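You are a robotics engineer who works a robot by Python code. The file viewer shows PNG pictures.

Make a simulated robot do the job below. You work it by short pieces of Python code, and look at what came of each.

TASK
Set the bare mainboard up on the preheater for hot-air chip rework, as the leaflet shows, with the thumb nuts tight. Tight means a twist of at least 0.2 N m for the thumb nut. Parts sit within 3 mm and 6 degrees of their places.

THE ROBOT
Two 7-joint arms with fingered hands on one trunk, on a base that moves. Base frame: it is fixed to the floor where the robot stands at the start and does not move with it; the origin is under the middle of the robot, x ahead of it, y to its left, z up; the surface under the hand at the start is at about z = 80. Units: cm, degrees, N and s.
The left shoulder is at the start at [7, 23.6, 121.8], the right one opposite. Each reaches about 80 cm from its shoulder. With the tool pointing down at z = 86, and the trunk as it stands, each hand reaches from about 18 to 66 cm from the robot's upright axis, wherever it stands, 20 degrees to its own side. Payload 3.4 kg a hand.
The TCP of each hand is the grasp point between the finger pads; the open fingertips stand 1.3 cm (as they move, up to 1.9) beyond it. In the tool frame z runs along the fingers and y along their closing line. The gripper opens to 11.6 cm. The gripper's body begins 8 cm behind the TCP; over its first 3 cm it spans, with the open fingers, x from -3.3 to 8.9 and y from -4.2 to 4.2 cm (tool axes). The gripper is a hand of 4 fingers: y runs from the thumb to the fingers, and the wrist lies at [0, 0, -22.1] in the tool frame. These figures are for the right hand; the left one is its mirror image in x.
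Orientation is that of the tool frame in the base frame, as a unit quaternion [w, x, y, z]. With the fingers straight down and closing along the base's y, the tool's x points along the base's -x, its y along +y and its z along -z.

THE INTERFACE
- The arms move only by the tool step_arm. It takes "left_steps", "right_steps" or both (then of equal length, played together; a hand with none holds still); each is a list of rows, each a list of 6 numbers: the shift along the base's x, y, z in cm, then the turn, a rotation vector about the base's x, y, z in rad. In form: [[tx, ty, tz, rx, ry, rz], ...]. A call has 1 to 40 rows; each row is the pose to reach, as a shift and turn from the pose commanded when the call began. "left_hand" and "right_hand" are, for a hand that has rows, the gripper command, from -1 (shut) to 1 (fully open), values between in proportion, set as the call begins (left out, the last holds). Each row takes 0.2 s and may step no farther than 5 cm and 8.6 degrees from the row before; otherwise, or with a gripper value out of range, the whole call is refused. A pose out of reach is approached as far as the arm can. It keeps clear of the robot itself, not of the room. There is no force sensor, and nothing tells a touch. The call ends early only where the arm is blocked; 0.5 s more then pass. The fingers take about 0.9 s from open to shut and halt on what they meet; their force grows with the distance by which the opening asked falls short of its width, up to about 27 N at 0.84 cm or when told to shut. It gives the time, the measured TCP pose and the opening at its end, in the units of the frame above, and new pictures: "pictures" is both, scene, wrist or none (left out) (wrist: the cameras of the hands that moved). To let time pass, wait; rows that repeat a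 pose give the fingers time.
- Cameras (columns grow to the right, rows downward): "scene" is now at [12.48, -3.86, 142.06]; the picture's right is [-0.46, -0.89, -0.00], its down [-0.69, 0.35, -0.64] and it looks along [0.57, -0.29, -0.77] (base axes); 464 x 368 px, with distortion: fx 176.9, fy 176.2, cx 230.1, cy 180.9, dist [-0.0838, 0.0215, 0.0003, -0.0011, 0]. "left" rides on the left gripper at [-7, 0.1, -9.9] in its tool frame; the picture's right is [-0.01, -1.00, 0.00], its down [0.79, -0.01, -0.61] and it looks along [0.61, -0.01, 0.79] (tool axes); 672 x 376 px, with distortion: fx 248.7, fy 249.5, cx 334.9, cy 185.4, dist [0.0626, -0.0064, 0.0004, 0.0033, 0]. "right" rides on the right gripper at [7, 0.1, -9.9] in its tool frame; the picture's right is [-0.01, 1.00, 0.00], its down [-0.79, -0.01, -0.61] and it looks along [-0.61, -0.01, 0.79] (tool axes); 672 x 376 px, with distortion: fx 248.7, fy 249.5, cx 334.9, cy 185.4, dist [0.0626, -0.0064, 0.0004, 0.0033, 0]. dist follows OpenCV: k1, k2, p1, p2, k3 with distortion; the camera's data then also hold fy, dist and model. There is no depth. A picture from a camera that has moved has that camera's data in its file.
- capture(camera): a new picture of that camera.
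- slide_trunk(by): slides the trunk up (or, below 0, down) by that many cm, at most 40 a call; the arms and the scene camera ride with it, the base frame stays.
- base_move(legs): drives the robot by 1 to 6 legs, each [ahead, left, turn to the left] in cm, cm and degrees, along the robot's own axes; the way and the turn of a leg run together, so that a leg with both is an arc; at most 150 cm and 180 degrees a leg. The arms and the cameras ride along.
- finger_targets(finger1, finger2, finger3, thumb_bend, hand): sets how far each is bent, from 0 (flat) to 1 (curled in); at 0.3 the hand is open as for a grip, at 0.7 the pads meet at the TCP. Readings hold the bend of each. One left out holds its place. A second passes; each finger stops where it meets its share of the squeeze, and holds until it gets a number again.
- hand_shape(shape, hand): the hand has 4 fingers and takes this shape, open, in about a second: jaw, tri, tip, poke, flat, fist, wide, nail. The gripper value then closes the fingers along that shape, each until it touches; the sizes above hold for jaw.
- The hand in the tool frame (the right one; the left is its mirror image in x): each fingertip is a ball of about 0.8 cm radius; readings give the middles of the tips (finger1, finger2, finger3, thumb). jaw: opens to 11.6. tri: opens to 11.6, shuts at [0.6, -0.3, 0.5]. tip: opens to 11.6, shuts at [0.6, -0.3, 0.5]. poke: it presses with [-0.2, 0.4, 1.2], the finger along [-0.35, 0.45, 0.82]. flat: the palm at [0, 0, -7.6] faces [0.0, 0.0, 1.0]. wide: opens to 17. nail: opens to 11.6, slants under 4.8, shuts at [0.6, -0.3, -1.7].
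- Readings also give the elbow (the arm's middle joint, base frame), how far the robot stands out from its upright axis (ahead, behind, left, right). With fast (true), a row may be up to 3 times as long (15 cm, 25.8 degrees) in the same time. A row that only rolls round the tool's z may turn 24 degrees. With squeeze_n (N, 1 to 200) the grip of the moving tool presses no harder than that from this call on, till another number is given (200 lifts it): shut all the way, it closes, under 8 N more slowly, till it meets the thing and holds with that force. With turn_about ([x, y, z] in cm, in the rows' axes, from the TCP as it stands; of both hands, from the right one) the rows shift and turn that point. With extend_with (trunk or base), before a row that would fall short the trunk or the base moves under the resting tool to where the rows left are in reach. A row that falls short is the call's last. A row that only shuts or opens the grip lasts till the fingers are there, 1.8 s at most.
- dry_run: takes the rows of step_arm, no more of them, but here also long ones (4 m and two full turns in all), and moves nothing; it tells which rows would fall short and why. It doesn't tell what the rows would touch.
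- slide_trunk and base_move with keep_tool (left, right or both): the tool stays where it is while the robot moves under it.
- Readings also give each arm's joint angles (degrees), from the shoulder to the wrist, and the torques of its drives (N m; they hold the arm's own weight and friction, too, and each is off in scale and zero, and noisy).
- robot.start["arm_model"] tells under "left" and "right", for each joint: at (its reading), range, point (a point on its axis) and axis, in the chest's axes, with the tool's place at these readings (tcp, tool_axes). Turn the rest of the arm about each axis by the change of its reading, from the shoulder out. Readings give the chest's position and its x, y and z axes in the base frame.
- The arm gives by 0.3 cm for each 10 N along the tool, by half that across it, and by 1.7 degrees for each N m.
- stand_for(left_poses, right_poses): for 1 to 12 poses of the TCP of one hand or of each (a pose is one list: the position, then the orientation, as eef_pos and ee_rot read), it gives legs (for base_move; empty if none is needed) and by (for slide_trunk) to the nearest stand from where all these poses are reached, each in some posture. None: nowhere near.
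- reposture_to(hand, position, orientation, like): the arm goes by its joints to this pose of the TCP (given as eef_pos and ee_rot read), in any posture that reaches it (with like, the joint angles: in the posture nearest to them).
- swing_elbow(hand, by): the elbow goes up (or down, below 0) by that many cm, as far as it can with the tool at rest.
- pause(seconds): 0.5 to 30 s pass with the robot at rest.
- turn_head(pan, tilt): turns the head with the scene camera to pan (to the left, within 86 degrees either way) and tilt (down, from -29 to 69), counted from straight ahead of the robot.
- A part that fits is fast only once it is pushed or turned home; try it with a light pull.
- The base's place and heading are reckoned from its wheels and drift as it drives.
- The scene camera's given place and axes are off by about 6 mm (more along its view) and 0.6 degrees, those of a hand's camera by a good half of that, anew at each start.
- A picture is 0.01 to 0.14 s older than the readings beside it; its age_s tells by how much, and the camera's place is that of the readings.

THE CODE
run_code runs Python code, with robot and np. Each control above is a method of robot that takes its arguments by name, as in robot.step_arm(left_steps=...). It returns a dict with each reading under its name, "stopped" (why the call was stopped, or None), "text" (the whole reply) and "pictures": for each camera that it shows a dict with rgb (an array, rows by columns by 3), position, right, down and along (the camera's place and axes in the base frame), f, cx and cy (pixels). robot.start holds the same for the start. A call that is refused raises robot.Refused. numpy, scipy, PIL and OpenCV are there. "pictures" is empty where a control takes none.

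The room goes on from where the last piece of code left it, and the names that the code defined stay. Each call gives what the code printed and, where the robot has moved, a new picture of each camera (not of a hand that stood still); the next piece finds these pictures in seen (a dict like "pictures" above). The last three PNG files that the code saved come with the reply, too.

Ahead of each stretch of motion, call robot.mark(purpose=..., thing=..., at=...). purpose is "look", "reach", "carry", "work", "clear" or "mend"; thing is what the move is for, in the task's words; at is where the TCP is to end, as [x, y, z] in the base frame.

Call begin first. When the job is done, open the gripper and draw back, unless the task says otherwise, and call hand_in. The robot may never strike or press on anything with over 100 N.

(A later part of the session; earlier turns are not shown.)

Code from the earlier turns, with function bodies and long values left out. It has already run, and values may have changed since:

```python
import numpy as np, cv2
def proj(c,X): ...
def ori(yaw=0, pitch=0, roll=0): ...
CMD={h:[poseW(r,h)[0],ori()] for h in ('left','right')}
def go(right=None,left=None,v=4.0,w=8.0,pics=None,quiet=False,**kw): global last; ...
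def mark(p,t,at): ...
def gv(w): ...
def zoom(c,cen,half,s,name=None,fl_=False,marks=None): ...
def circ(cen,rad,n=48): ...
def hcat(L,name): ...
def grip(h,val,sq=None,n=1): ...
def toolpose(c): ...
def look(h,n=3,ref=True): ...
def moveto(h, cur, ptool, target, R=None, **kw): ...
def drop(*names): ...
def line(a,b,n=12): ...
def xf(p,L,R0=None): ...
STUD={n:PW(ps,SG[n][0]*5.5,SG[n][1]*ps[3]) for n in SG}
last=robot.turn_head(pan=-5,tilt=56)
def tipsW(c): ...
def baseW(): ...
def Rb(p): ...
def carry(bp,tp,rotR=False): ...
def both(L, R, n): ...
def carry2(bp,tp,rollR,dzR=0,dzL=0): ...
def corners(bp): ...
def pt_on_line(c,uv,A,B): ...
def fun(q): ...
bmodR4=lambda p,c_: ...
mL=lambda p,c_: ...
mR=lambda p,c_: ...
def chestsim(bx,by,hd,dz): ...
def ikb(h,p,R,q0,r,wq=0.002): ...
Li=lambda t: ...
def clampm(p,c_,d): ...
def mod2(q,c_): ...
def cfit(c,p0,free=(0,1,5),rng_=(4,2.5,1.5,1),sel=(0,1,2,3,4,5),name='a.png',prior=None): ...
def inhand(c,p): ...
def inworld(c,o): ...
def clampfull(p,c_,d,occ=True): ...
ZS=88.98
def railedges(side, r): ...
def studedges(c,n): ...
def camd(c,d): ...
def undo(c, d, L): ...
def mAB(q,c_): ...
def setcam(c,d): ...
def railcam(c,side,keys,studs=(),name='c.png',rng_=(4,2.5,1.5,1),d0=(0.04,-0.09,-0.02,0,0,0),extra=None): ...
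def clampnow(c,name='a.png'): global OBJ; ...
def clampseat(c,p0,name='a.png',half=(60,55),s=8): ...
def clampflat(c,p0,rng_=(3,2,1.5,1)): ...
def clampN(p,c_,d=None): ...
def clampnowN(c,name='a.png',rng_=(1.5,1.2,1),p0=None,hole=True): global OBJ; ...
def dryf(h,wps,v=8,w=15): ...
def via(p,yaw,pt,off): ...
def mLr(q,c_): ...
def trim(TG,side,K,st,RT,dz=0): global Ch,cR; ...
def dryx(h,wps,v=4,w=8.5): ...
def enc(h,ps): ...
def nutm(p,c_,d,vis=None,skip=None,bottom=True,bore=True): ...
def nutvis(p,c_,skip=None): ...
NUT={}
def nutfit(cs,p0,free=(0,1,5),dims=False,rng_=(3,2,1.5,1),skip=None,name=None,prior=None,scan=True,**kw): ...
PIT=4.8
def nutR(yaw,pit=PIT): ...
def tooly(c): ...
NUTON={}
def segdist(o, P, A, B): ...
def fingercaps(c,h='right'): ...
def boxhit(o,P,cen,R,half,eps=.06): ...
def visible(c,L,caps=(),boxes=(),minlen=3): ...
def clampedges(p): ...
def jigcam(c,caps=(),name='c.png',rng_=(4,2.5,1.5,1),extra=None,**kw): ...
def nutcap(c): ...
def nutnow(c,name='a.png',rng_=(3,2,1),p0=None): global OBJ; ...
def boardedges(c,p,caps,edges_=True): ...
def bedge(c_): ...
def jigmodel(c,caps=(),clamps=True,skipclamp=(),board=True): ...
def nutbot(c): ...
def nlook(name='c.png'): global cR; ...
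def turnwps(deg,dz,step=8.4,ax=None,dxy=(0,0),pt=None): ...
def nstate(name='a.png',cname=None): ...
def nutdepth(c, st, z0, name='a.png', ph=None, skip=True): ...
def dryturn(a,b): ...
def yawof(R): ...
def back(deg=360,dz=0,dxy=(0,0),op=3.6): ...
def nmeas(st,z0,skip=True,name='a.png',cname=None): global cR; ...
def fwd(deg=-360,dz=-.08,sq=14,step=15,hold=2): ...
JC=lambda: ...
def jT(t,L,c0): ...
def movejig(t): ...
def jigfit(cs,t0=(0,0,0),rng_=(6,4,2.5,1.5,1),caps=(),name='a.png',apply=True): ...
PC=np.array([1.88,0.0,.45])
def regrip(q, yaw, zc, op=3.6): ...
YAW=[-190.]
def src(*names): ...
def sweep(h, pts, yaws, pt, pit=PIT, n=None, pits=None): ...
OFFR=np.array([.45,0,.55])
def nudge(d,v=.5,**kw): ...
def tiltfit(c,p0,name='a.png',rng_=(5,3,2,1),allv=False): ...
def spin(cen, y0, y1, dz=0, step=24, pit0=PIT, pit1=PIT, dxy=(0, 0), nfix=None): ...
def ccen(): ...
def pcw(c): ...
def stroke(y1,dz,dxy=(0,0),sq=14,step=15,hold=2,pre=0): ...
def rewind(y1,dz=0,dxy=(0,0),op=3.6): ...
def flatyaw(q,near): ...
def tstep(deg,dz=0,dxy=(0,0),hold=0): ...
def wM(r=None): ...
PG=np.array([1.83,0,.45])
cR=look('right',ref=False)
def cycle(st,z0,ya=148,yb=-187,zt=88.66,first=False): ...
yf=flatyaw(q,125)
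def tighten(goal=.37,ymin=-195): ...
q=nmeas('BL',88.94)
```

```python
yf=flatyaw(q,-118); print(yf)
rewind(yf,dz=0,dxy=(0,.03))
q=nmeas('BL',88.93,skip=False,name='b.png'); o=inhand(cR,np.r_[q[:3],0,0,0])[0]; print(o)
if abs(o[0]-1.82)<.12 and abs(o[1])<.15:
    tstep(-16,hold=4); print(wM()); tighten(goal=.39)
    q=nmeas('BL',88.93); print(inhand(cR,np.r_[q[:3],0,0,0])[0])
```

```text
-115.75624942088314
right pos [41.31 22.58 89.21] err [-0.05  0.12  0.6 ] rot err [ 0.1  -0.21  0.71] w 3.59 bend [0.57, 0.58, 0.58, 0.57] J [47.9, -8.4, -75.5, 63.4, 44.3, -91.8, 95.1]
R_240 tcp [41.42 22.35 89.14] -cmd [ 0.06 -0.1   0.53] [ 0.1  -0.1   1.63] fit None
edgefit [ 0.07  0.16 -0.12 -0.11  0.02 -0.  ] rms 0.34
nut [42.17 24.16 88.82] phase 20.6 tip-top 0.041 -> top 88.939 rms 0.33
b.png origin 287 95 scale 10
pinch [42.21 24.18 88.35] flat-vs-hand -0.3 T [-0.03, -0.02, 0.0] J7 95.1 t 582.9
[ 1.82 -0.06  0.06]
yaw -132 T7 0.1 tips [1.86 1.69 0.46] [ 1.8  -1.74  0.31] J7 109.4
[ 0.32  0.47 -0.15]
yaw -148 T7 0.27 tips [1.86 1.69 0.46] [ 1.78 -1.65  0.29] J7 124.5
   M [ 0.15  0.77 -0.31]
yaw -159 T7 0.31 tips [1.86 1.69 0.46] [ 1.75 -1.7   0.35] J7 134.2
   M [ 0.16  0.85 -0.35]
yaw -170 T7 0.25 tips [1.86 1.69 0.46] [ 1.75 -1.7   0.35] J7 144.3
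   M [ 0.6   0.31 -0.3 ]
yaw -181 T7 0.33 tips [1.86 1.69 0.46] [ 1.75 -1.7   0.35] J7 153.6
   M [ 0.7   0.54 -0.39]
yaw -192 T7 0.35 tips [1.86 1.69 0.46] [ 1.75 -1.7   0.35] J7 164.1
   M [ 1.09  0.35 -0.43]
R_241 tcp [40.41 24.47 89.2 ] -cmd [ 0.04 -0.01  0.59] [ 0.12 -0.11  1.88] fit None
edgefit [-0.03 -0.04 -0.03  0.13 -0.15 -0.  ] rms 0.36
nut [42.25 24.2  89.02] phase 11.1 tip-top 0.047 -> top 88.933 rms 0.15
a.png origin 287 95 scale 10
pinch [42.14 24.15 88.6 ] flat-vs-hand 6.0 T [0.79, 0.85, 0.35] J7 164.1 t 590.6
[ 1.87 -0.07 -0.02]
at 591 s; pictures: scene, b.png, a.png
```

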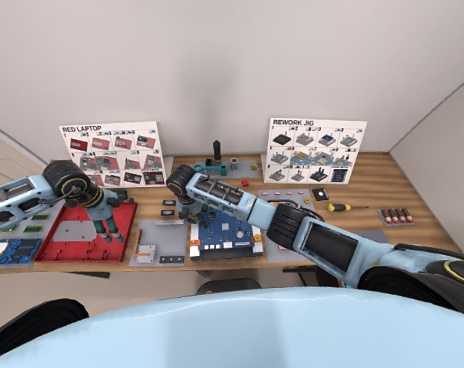

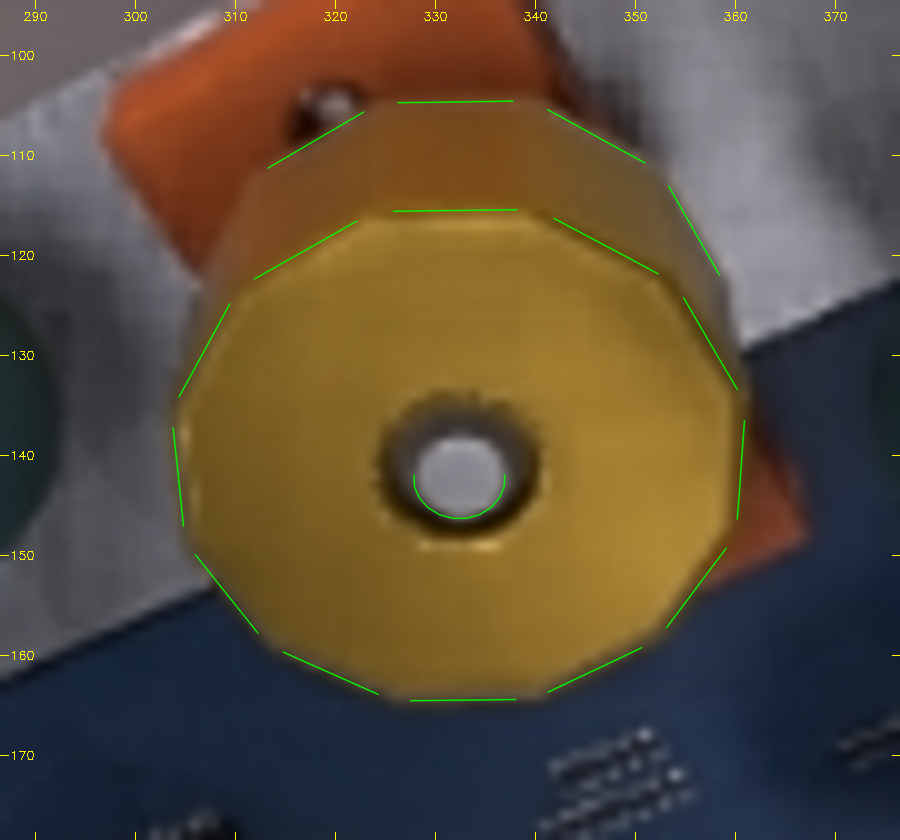

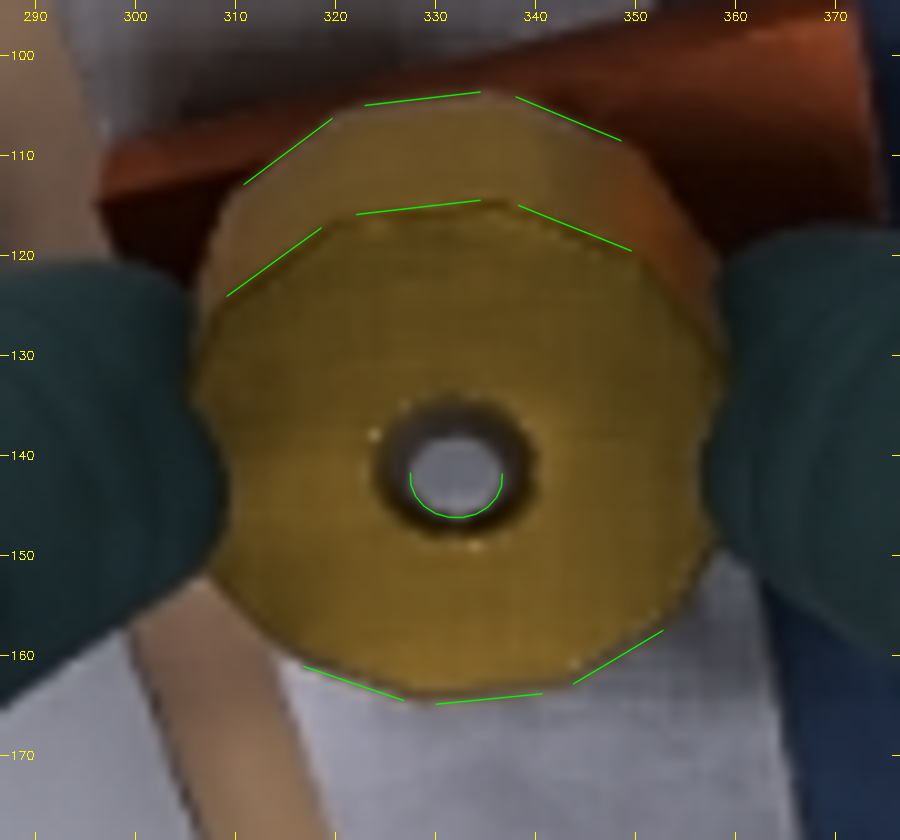

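```python
NUTON['BL']=88.93
c0=ccen(); N=NUT['n2']; H=np.array([N[0],N[1],83.7])-[.72,.05,.75]; y0=YAW[0]
w0=[(*CMD['right'],99)]*2+sweep('right',[c0,c0+[0,0,2.8]],[y0,y0],PC,n=[2])
w=sweep('right',[c0+[0,0,2.8],[40.5,14,92.5],[42.5,0,92.3],[48.5,-22,86.3],H],[y0,-185,-176,-165,-165],PC,n=[3,3,6,2])
t=robot.dry_run(right_steps=enc('right',[x[:2] for x in w0+w])); print(t['text'][:300])
if 'every row' in t['text']:
    mark('clear','thumb nut',c0+[0,0,3])
    go(right=w0,right_hand=gv(3.5),squeeze_n=200)
    mark('reach','thumb nut',[N[0],N[1],81.3]); drop('n2')
    go(right=w,w=99)
    cR=look('right',ref=False); cR['tips']=last['right_fingertips']
    p3,_=nutfit([cR],NUT['n2'],free=(0,1,5),name='a.png',scan=False,skip=tooly(cR)); print(tipsW(cR),yawof(toolpose(cR)[1]))
```

```text
every row is in reach
right fingertips at the last pose, as now bent (base frame): [[64.7, -44.5, 83.5], [60.8, -43.7, 83.9], [60.7, -42.9, 83.8], [64.3, -41.2, 83.7]]
right pos [40.2  24.66 91.98] err [-0.17  0.18  0.57] rot err [ 0.18 -0.38  0.56] w 3.48 bend [0.58, 0.58, 0.58, 0.58] J [39.7, -11.6, -61.2, 68.1, 33.7, -98.2, 166.0]
right pos [ 46.83 -24.95  84.05] err [-0.32 -0.03  0.49] rot err [-0.03 -0.22  0.41] w 3.48 bend [0.58, 0.58, 0.58, 0.58] J [26.2, 51.9, -44.5, 78.2, 58.3, -77.5, 93.1]
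R_242 tcp [ 47.83 -24.85  84.06] -cmd [0.68 0.07 0.5 ] [ 0.06 -0.19  1.43] fit None
nut [ 49.66 -24.23  81.61   0.     0.     0.6 ] [] rms 0.36
[[ 50.39 -26.8   83.38]
 [ 46.67 -27.82  83.62]
 [ 45.26 -22.98  83.84]
 [ 48.85 -21.86  83.39]] -163.56827457864185
at 597 s; pictures: scene, right, a.png
```

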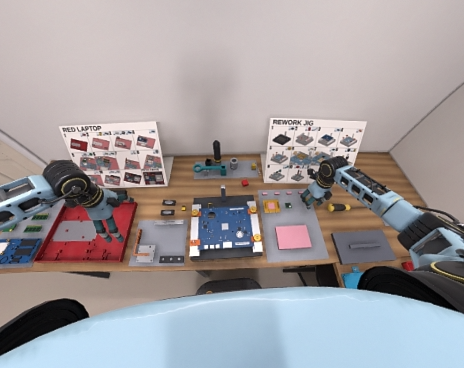

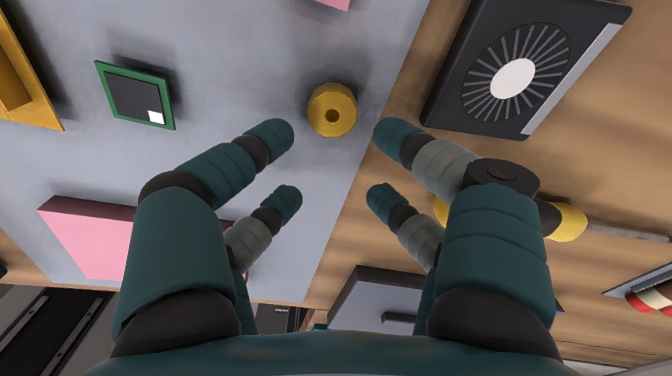

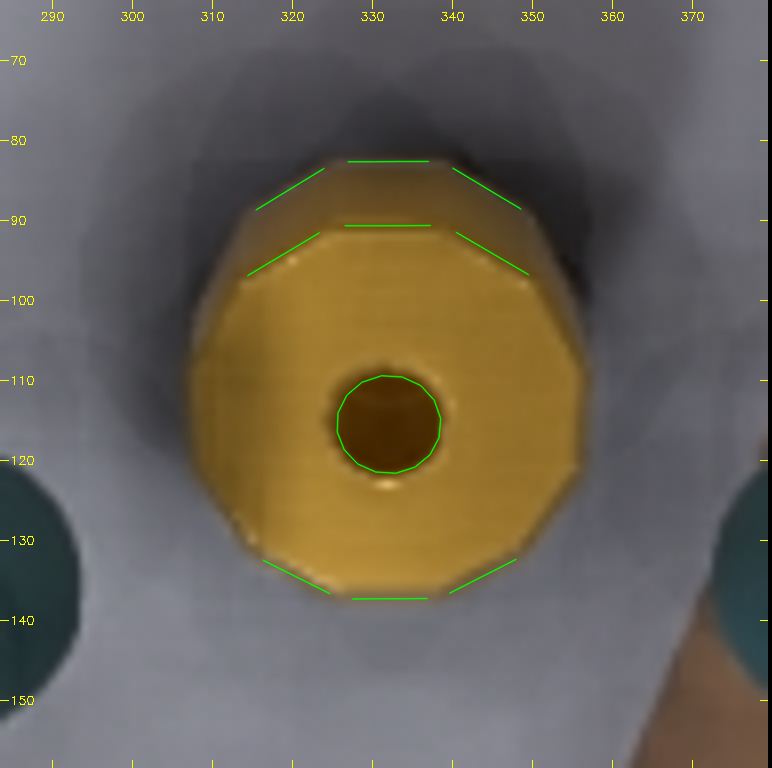

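```python
p4,_=nutfit([cR],p3,free=(0,1,2,5),scan=False,skip=tooly(cR))
zz=.5*(p4[2]+81.6); p3[2]=zz; p3,_=nutfit([cR],p3,free=(0,1,5),scan=False,skip=tooly(cR))
R=ori(-164.4,PIT)
tg=moveto('right',cR,PG,[p3[0],p3[1],zz-.38],R)
go(right=[(*tg,1.0)])
cR=look('right',ref=False); cR['tips']=last['right_fingertips']
q,_=nutfit([cR],p3,free=(0,1,2,5),name='a.png',scan=False,skip=tooly(cR)); T=tipsW(cR); o=inhand(cR,q)[0]; print((T[0]+T[3])/2,o)
if abs(o[0]-1.83)<.13 and abs(o[1])<.2 and -.1<o[2]<.25:
    grip('right',-1,14,n=3)
    cR=look('right',ref=False); cR['tips']=last['right_fingertips']
    OBJ=inhand(cR,q); pn=nutnow(cR)
S=STUD['FL']; cen=ccen(); y0=yawof(CMD['right'][1]); print(y0)
for ya in (160,170,180):
    w=sweep('right',[cen,cen+[0,0,1],cen+[0,0,3.5],[40,-6,92.5],[35,13,92.5],np.r_[S+[.4,-1],92.2]-OFFR,np.r_[S,90.9]-OFFR],[y0,y0,y0,-45,85,ya-4,ya],PC,n=[1,1,8,9,6,1])
    w2=spin(np.r_[S,88.7]-OFFR,ya,ya-340,step=25)
    t=robot.dry_run(right_steps=enc('right',[x[:2] for x in w+w2])); print(ya,len(w),t['text'][:200])
```

```text
nut [ 49.64 -24.23  81.57   0.     0.     0.46] [] rms 0.36
nut [ 49.65 -24.23  81.59   0.     0.     0.46] [] rms 0.36
right pos [ 47.09 -24.67  81.82] err [-0.15  0.11  0.52] rot err [ 0.08 -0.28  0.44] w 3.48 bend [0.58, 0.58, 0.58, 0.58] J [26.6, 48.5, -45.3, 73.1, 56.8, -75.5, 92.3]
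R_243 tcp [ 48.31 -24.56  81.88] -cmd [1.06 0.22 0.58] [ 0.2  -0.33  1.27] fit None
nut [ 49.87 -24.25  81.49   0.     0.    -0.3 ] [] rms 0.4
[ 50.1  -24.07  81.21] [1.61 0.12 0.26]
-165.8321750945634
160 26 every row is in reach
right fingertips at the last pose, as now bent (base frame): [[53.8, 5.1, 88.6], [50.1, 5.7, 88.9], [50.9, 10.7, 89.0], [54.6, 10.2, 88.6]]
170 26 every row is in reach
right fingertips at the last pose, as now bent (base frame): [[54.3, 5.0, 88.6], [50.5, 5.0, 88.9], [50.4, 10.0, 89.0], [54.2, 10.2, 88.6]]
180 26 every row is in reach
right fingertips at the last pose, as now bent (base frame): [[54.7, 5.1, 88.6], [51.0, 4.4, 88.9], [50.0, 9.3, 89.0], [53.7, 10.2, 88.6]]
at 598 s; pictures: scene, right, a.png
```

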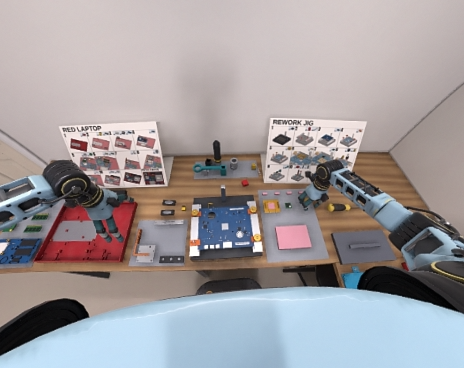

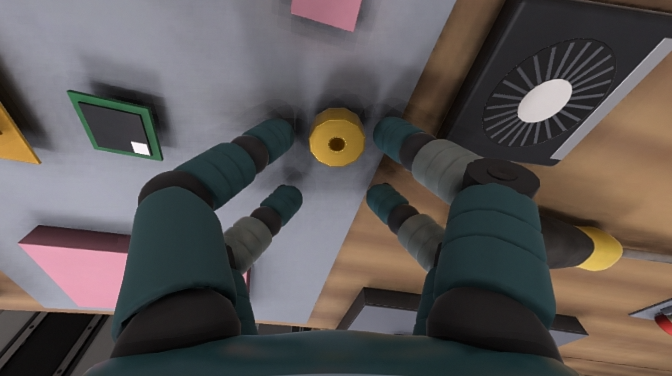

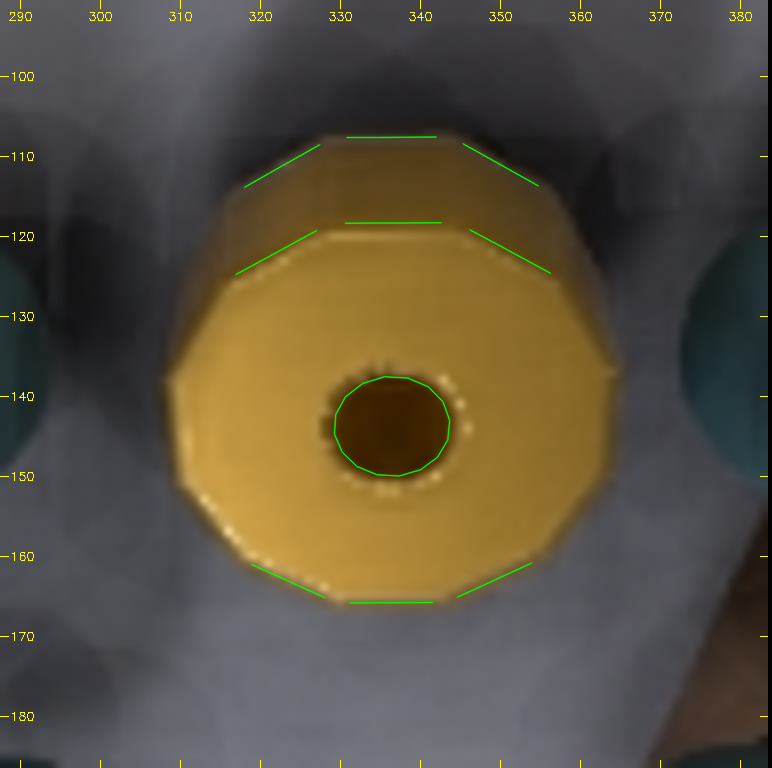

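```python
Rm=toolpose(cR)[1]; d=Rm.apply([-.17,.1,0]); d[2]=-.08
nudge(d)
grip('right',-1,14,n=3)
cR=look('right',ref=False); cR['tips']=last['right_fingertips']
OBJ=(np.array([1.84,0.03,0.]),inhand(cR,q)[1]); pn=nutnow(cR)
```

```text
right pos [ 46.92 -24.92  81.74] err [-0.19 -0.    0.52] rot err [-0.01 -0.41  0.33] w 3.48 bend [0.58, 0.58, 0.58, 0.58] J [26.2, 48.8, -45.2, 73.3, 56.9, -75.2, 92.2]
right pos [ 46.92 -24.94  81.72] err [-0.19 -0.02  0.5 ] rot err [-0.01 -0.41  0.33] w 1.79 bend [0.62, 0.69, 0.67, 0.62] J [26.2, 48.8, -45.2, 73.3, 56.9, -75.2, 92.2]
[[1.86, 1.97, 0.44], [-1.96, 1.06, 0.58], [-1.9, -1.28, 0.38], [1.88, -1.91, 0.31]]
R_244 tcp [ 47.89 -24.91  81.77] -cmd [0.78 0.02 0.54] [ 0.18 -0.36  1.29] fit None
edgefit [ 49.67 -24.44  81.6    0.65  -2.34  -0.15] rms 0.26
in hand [1.85 0.03 0.02] bottom [ 49.73 -24.42  80.15] tilt [-2.34 -0.65]
a.png origin 274 70 scale 8
at 600 s; pictures: scene, right, a.png
```

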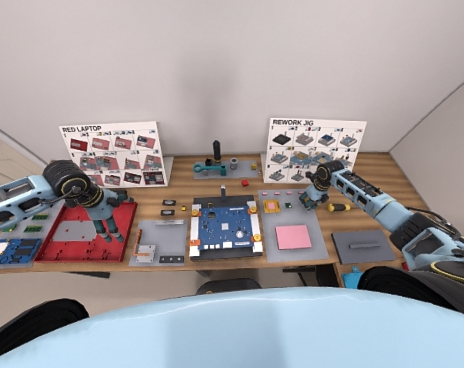

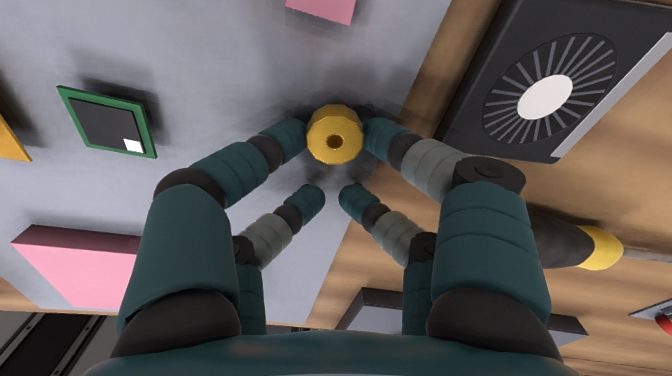

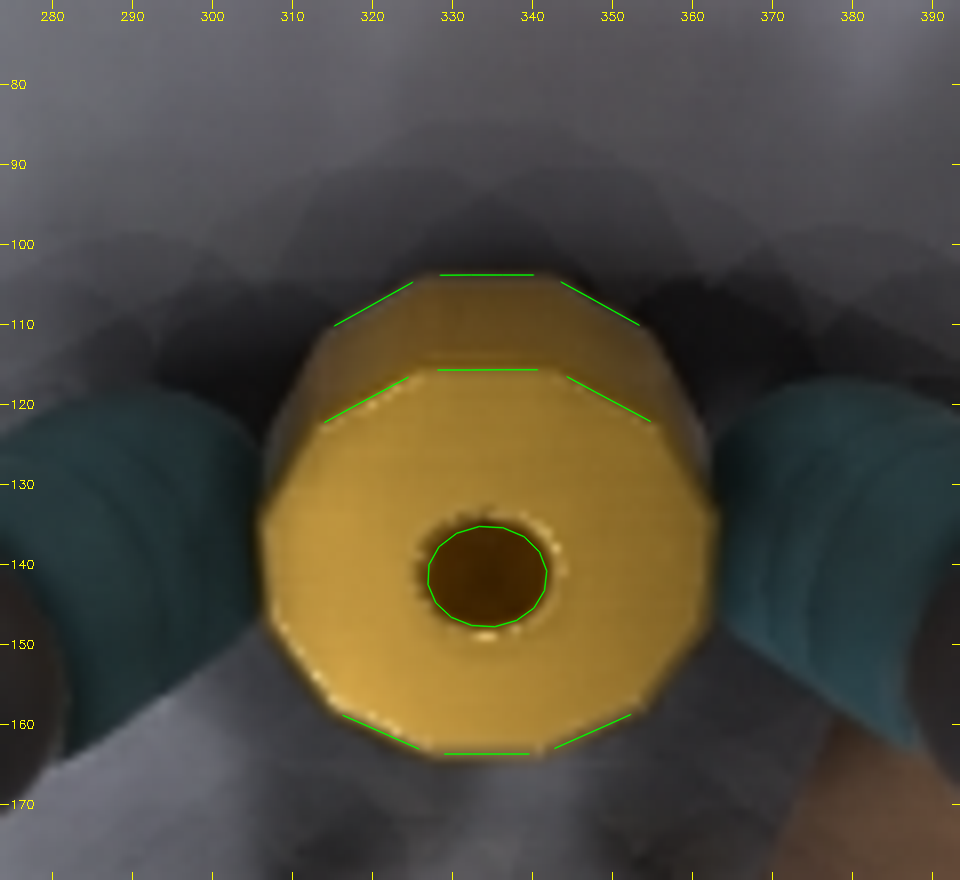

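```python
ya=168; cen=ccen()
mark('carry','thumb nut',np.r_[S,89])
OF=np.array([.1,.1,.55])
w=[(*CMD['right'],99)]*2+sweep('right',[cen,cen+[0,0,1],cen+[0,0,3.5],[40,-6,92.3],[35,13,92.3],np.r_[S+[.4,-1],92.2]-OF,np.r_[S,90.8]-OF],[y0,y0,y0,-48,82,ya-4,ya],PC,n=[1,1,8,9,6,2])
go(right=w,w=99,fast=True); YAW[0]=ya
print(last['right_fingertips'])
cR=look('right',ref=False); cR['tips']=last['right_fingertips']; nutnow(cR); b=nlook(); print(b[:2]-S)
zoom(cR,(333,98),(22,22),16,'b.png',marks=[(proj(cR,l),(0,255,0),'l') for l in [circ(np.r_[S,87.39],.29,24),circ(np.r_[S,88.3],.29,24)]]);
```

```text
right pos [28.99 24.13 91.42] err [-0.31  0.1   0.56] rot err [-0.06 -0.14  0.57] w 1.4 bend [0.64, 0.72, 0.71, 0.62] J [62.6, -2.6, -100.5, 90.2, 66.6, -80.1, -159.3]
[[1.99, 1.67, 0.4], [-1.91, 0.39, 0.32], [-1.94, -0.59, 0.45], [1.93, -1.77, 0.42]]
R_245 tcp [29.3  23.89 91.46] -cmd [-0.01 -0.14  0.6 ] [ 0.08 -0.19  1.55] fit None
edgefit [31.21 23.58 91.41  0.75  3.01 -4.2 ] rms 0.21
in hand [ 1.93 -0.05 -0.11] bottom [31.19 23.59 89.96] tilt [ 0.65 -0.3 ]
a.png origin 274 70 scale 8
R_246 tcp [29.3  23.89 91.46] -cmd [-0.01 -0.14  0.6 ] [ 0.08 -0.19  1.55] fit None
edgefit [-0.06 -0.   -0.04 -0.03  0.02 -0.13] rms 0.28
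c.png origin 0 0 scale 2
nut bottom [31.13 23.6  89.91] tilt [ 0.66 -0.27]
[-0.07 -0.15]
b.png origin 311 76 scale 16
at 607 s; pictures: scene, right, a.png, c.png, b.png
```

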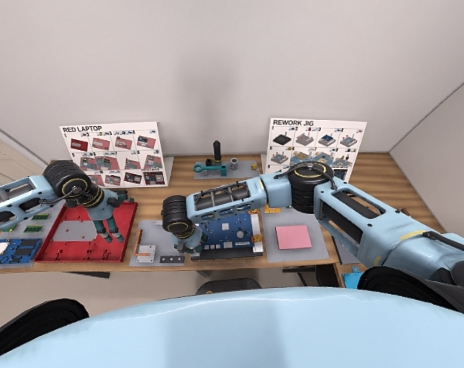

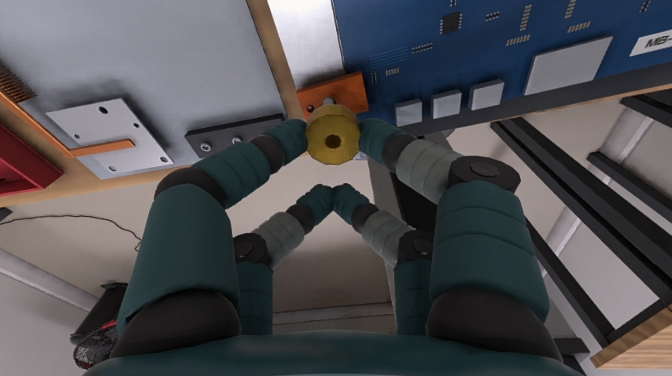

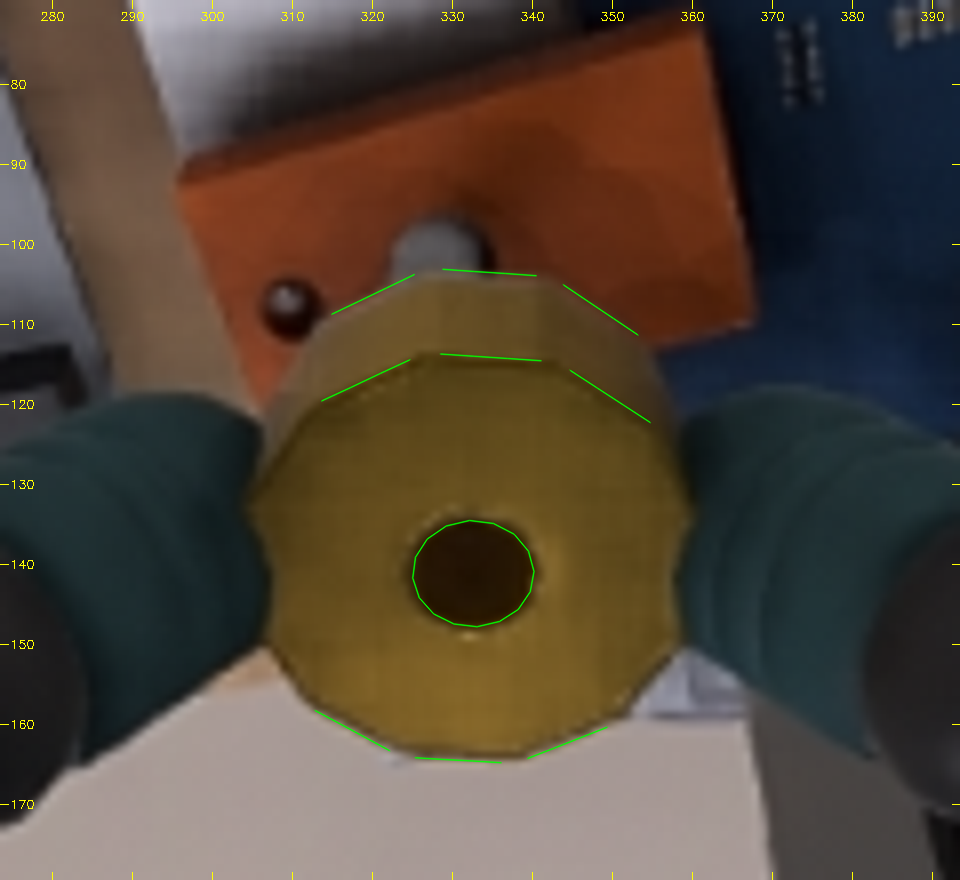

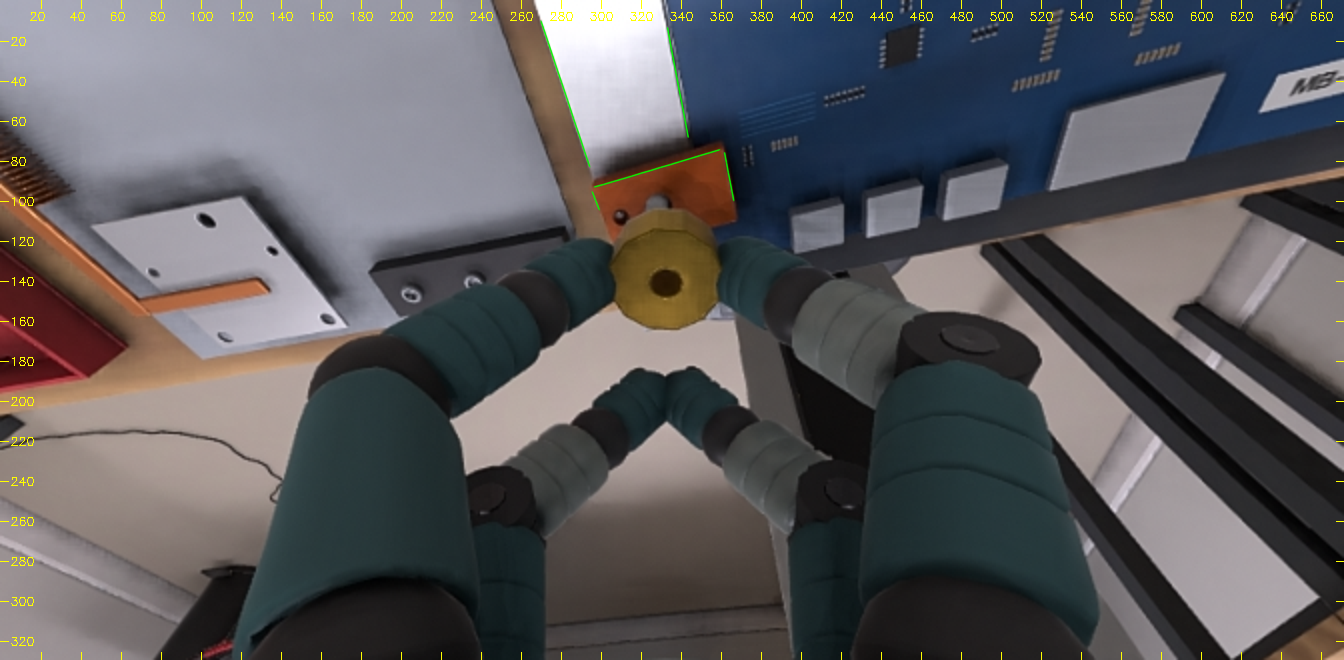

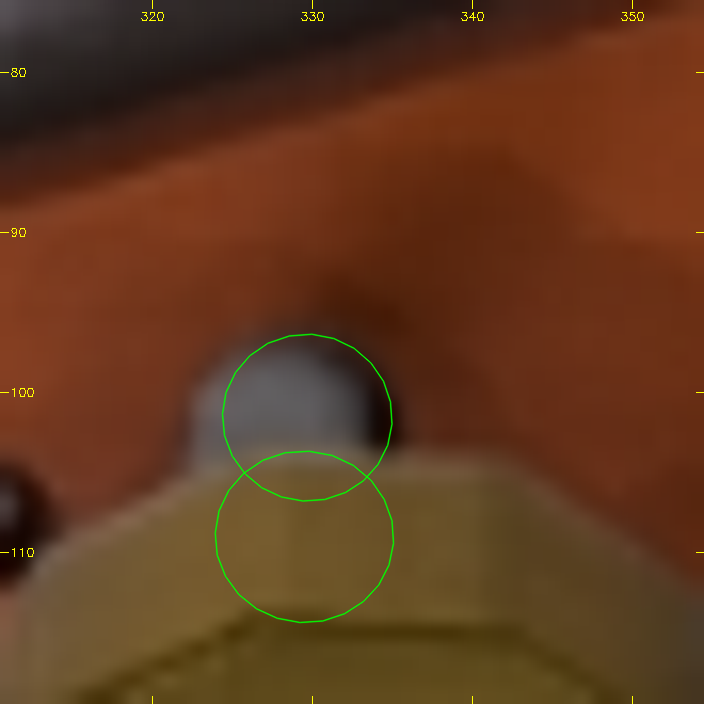

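```python
STUD['FL']=STUD['FL']+[.018,.093]; S=STUD['FL']
nudge([.09,.24,-.76])
b=nlook(None); print(b[:2]-S)
cL=look('left',ref=False,n=8); cL['tips']=last['left_fingertips']; jigcam(cL,name=None)
pn=inworld(cR,OBJ)
a=zoom(cL,proj(cL,np.r_[S,89.3])[0],(26,26),14,None,marks=[(proj(cL,l),(0,255,0),'l') for l in xf(pn,[circ([0,0,0],1.28,13),circ([0,0,-1],1.28,13)])]+[(proj(cL,line(np.r_[S,87.4],np.r_[S,ZS],3)),(255,0,0),'l')])
hcat([a[::-1,::-1]],'b.png')
```

```text
right pos [29.11 24.3  90.66] err [-0.28  0.03  0.56] rot err [-0.06 -0.14  0.57] w 1.4 bend [0.64, 0.72, 0.71, 0.62] J [61.9, -3.1, -101.1, 88.6, 66.2, -79.2, -160.0]
R_247 tcp [29.31 24.03 90.73] -cmd [-0.08 -0.24  0.64] [ 0.08 -0.08  1.56] fit None
edgefit [ 0.04  0.01 -0.07 -0.03  0.01 -0.12] rms 0.3
nut bottom [31.24 23.75 89.16] tilt [ 0.77 -0.27]
[ 0.03 -0.09]
L_248 tcp [35.88 45.71 99.48] -cmd [-0.53 -0.1  -0.52] [-0.35 -0.16  1.37] fit None
edgefit [-0.05  0.31  0.06  0.09 -0.04  0.14] rms 0.34
at 608 s; pictures: scene, right, b.png
```

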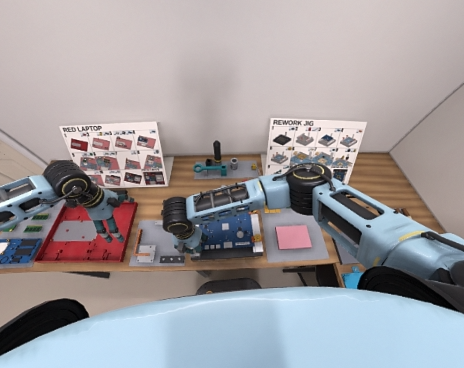

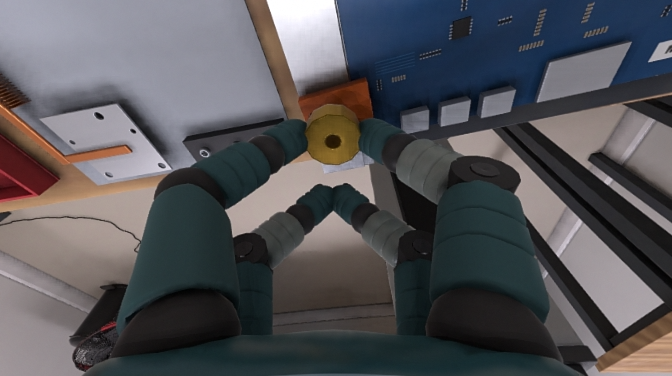

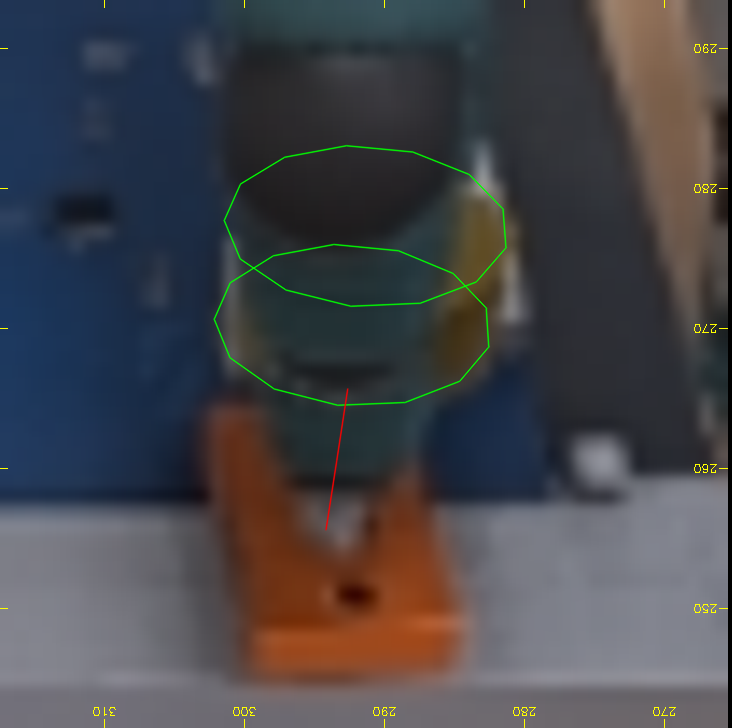

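```python
O0=OBJ
def stepdown(d):
    global cR
    nudge(d,.22)
    cR=look('right',ref=False); cR['tips']=last['right_fingertips']; nutnow(cR); b=nlook(None); print(b[:2]-S, last['right_joint torques'])
    tl=np.degrees(np.arccos(np.clip((O0[1].inv()*OBJ[1]).apply([0,0,1])[2],-1,1)))
    return b, (abs(OBJ[0][2]-O0[0][2])<.15 and abs(OBJ[0][0]-O0[0][0])<.15 and tl<7)
b,ok=stepdown([-.01,.08,-.42])
if ok: b,ok=stepdown(np.r_[np.clip(S-b[:2],-.05,.05),-.42])
print(ok)
```

```text
right pos [29.13 24.43 90.21] err [-0.25  0.08  0.53] rot err [-0.06 -0.14  0.57] w 1.4 bend [0.64, 0.72, 0.72, 0.62] J [61.5, -3.6, -101.4, 87.5, 65.9, -78.7, -160.3]
R_249 tcp [29.36 24.23 90.23] -cmd [-0.02 -0.12  0.56] [ 0.13 -0.17  1.51] fit None
edgefit [31.25 23.93 90.17 -1.61 -0.99  0.69] rms 0.25
in hand [ 1.91 -0.05 -0.1 ] bottom [31.26 23.9  88.72] tilt [-0.32  1.26]
a.png origin 274 70 scale 8
R_250 tcp [29.36 24.23 90.23] -cmd [-0.02 -0.12  0.56] [ 0.13 -0.17  1.51] fit None
edgefit [-0.   -0.03  0.01 -0.03  0.06 -0.09] rms 0.28
nut bottom [31.24 23.88 88.74] tilt [-0.26  1.29]
[0.03 0.03] [9.75, -4.71, 5.43, 2.41, -0.1, 0.27, 0.05]
right pos [29.18 24.33 89.84] err [-0.17  0.02  0.58] rot err [-0.06 -0.14  0.57] w 1.4 bend [0.64, 0.72, 0.72, 0.62] J [61.2, -3.5, -101.7, 87.2, 65.7, -78.3, -160.6]
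R_251 tcp [29.31 24.1  89.85] -cmd [-0.04 -0.22  0.59] [ 0.05 -0.1   1.58] fit None
edgefit [31.22 23.8  89.78  1.42  1.52 -0.88] rms 0.21
in hand [ 1.93 -0.05 -0.09] bottom [31.19 23.8  88.33] tilt [ 1.28 -0.09]
a.png origin 274 70 scale 8
R_252 tcp [29.31 24.1  89.85] -cmd [-0.04 -0.22  0.59] [ 0.05 -0.1   1.58] fit None
edgefit [-0.11  0.01 -0.04 -0.   -0.05 -0.07] rms 0.33
nut bottom [31.08 23.81 88.29] tilt [ 1.22 -0.08]
[-0.13 -0.03] [9.83, -4.32, 5.14, 2.29, -0.11, 0.14, 0.03]
True
at 610 s; pictures: scene, right, a.png
```

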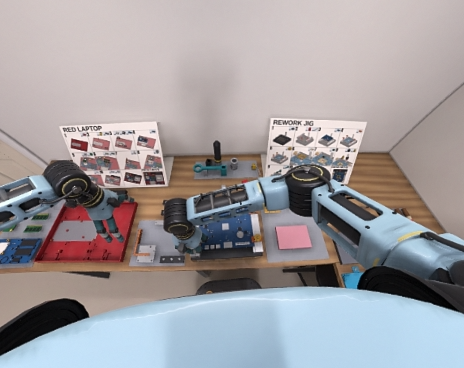

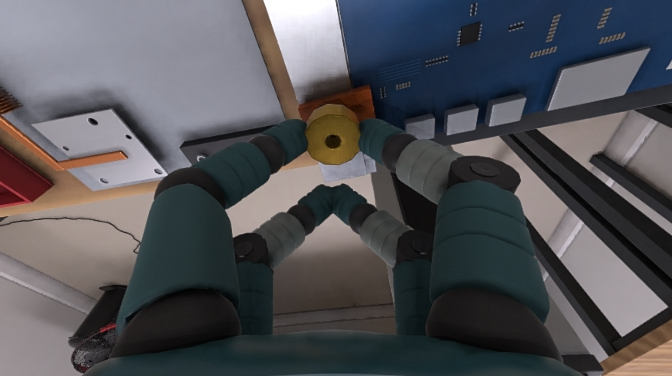

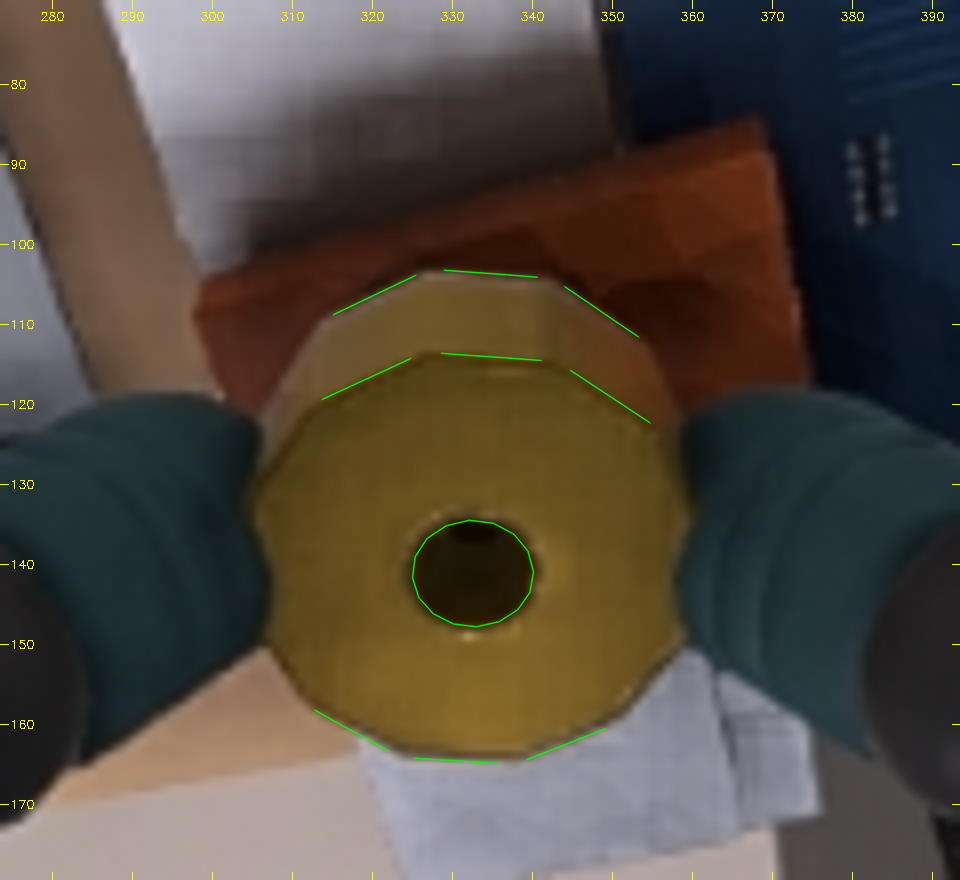

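```python
nudge([.02,.01,-.44],.22)
q=nmeas('FL',89.34,name=None)
w=spin(ccen(),168,-184,dz=-.12)+spin(ccen(),-184,170)
t=robot.dry_run(right_steps=enc('right',[x[:2] for x in w])); print(t['text'][:100])
if 'every row' in t['text']:
    mark('work','thumb nut',np.r_[S,88.7])
    stroke(-184,-.1,hold=1,pre=-.04)
    q=nmeas('FL',89.25,name='b.png'); print(last['right_fingertips'],wM())
    rewind(170); q=nmeas('FL',89.25,skip=False); print(inhand(cR,np.r_[q[:3],0,0,0])[0])
```

```text
right pos [29.05 24.42 89.46] err [-0.32  0.1   0.64] rot err [ 0.06 -0.25  0.68] w 1.39 bend [0.64, 0.72, 0.72, 0.63] J [60.8, -3.9, -102.1, 86.4, 65.3, -77.9, -160.7]
R_253 tcp [29.41 24.08 89.47] -cmd [ 0.04 -0.24  0.66] [-0.01 -0.29  1.57] fit None
edgefit [-0.05  0.05  0.    0.    0.04 -0.04] rms 0.21
nut [31.27 23.82 89.45] phase 0.5 tip-top -0.387 -> top 89.367 rms 0.26
pinch [31.25 23.84 88.91] flat-vs-hand -4.0 T [0.03, 0.68, 0.03] J7 -160.7 t 610.4
every row is in reach
right fingertips at the last pose, as now bent (base frame): [[54.1, 6.1, 88.8
right pos [29.12 24.19 89.16] err [-0.22  0.12  0.48] rot err [-0.17 -0.54  0.24] w 1.41 bend [0.64, 0.72, 0.72, 0.63] J [24.8, -6.9, -68.9, 86.1, 25.1, -101.9, 168.9]
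R_254 tcp [29.29 23.87 89.27] -cmd [-0.05 -0.21  0.59] [-0.13 -0.66  1.28] fit None
edgefit [ 0.06  0.04  0.01  0.01 -0.02  0.04] rms 0.16
nut [31.27 23.82 89.34] phase 8.5 tip-top -0.274 -> top 89.254 rms 0.22
b.png origin 288 96 scale 10
pinch [31.28 23.86 88.73] flat-vs-hand -3.8 T [0.02, 0.56, 0.03] J7 168.9 t 616.0
[[1.99, 1.67, 0.4], [-1.88, 0.29, 0.41], [-1.89, -0.44, 0.4], [1.93, -1.77, 0.42]] [ 0.54 -0.12 -0.07]
right pos [29.15 24.42 89.17] err [-0.21  0.15  0.49] rot err [-0.1  -0.61  0.33] w 3.48 bend [0.58, 0.58, 0.58, 0.58] J [72.7, -8.1, -113.7, 86.0, 77.4, -66.9, -158.5]
R_255 tcp [29.28 24.2  89.27] -cmd [-0.08 -0.07  0.6 ] [-0.06 -0.5   1.38] fit None
edgefit [ 0.03 -0.02 -0.06 -0.02  0.05 -0.06] rms 0.29
nut [31.25 23.83 89.33] phase 7.8 tip-top -0.27 -> top 89.25 rms 0.24
a.png origin 290 95 scale 10
pinch [31.15 23.89 88.62] flat-vs-hand 1.5 T [0.03, -0.01, 0.05] J7 -158.5 t 620.8
[ 1.97  0.06 -0.27]
at 621 s; pictures: scene, right, b.png, a.png
```

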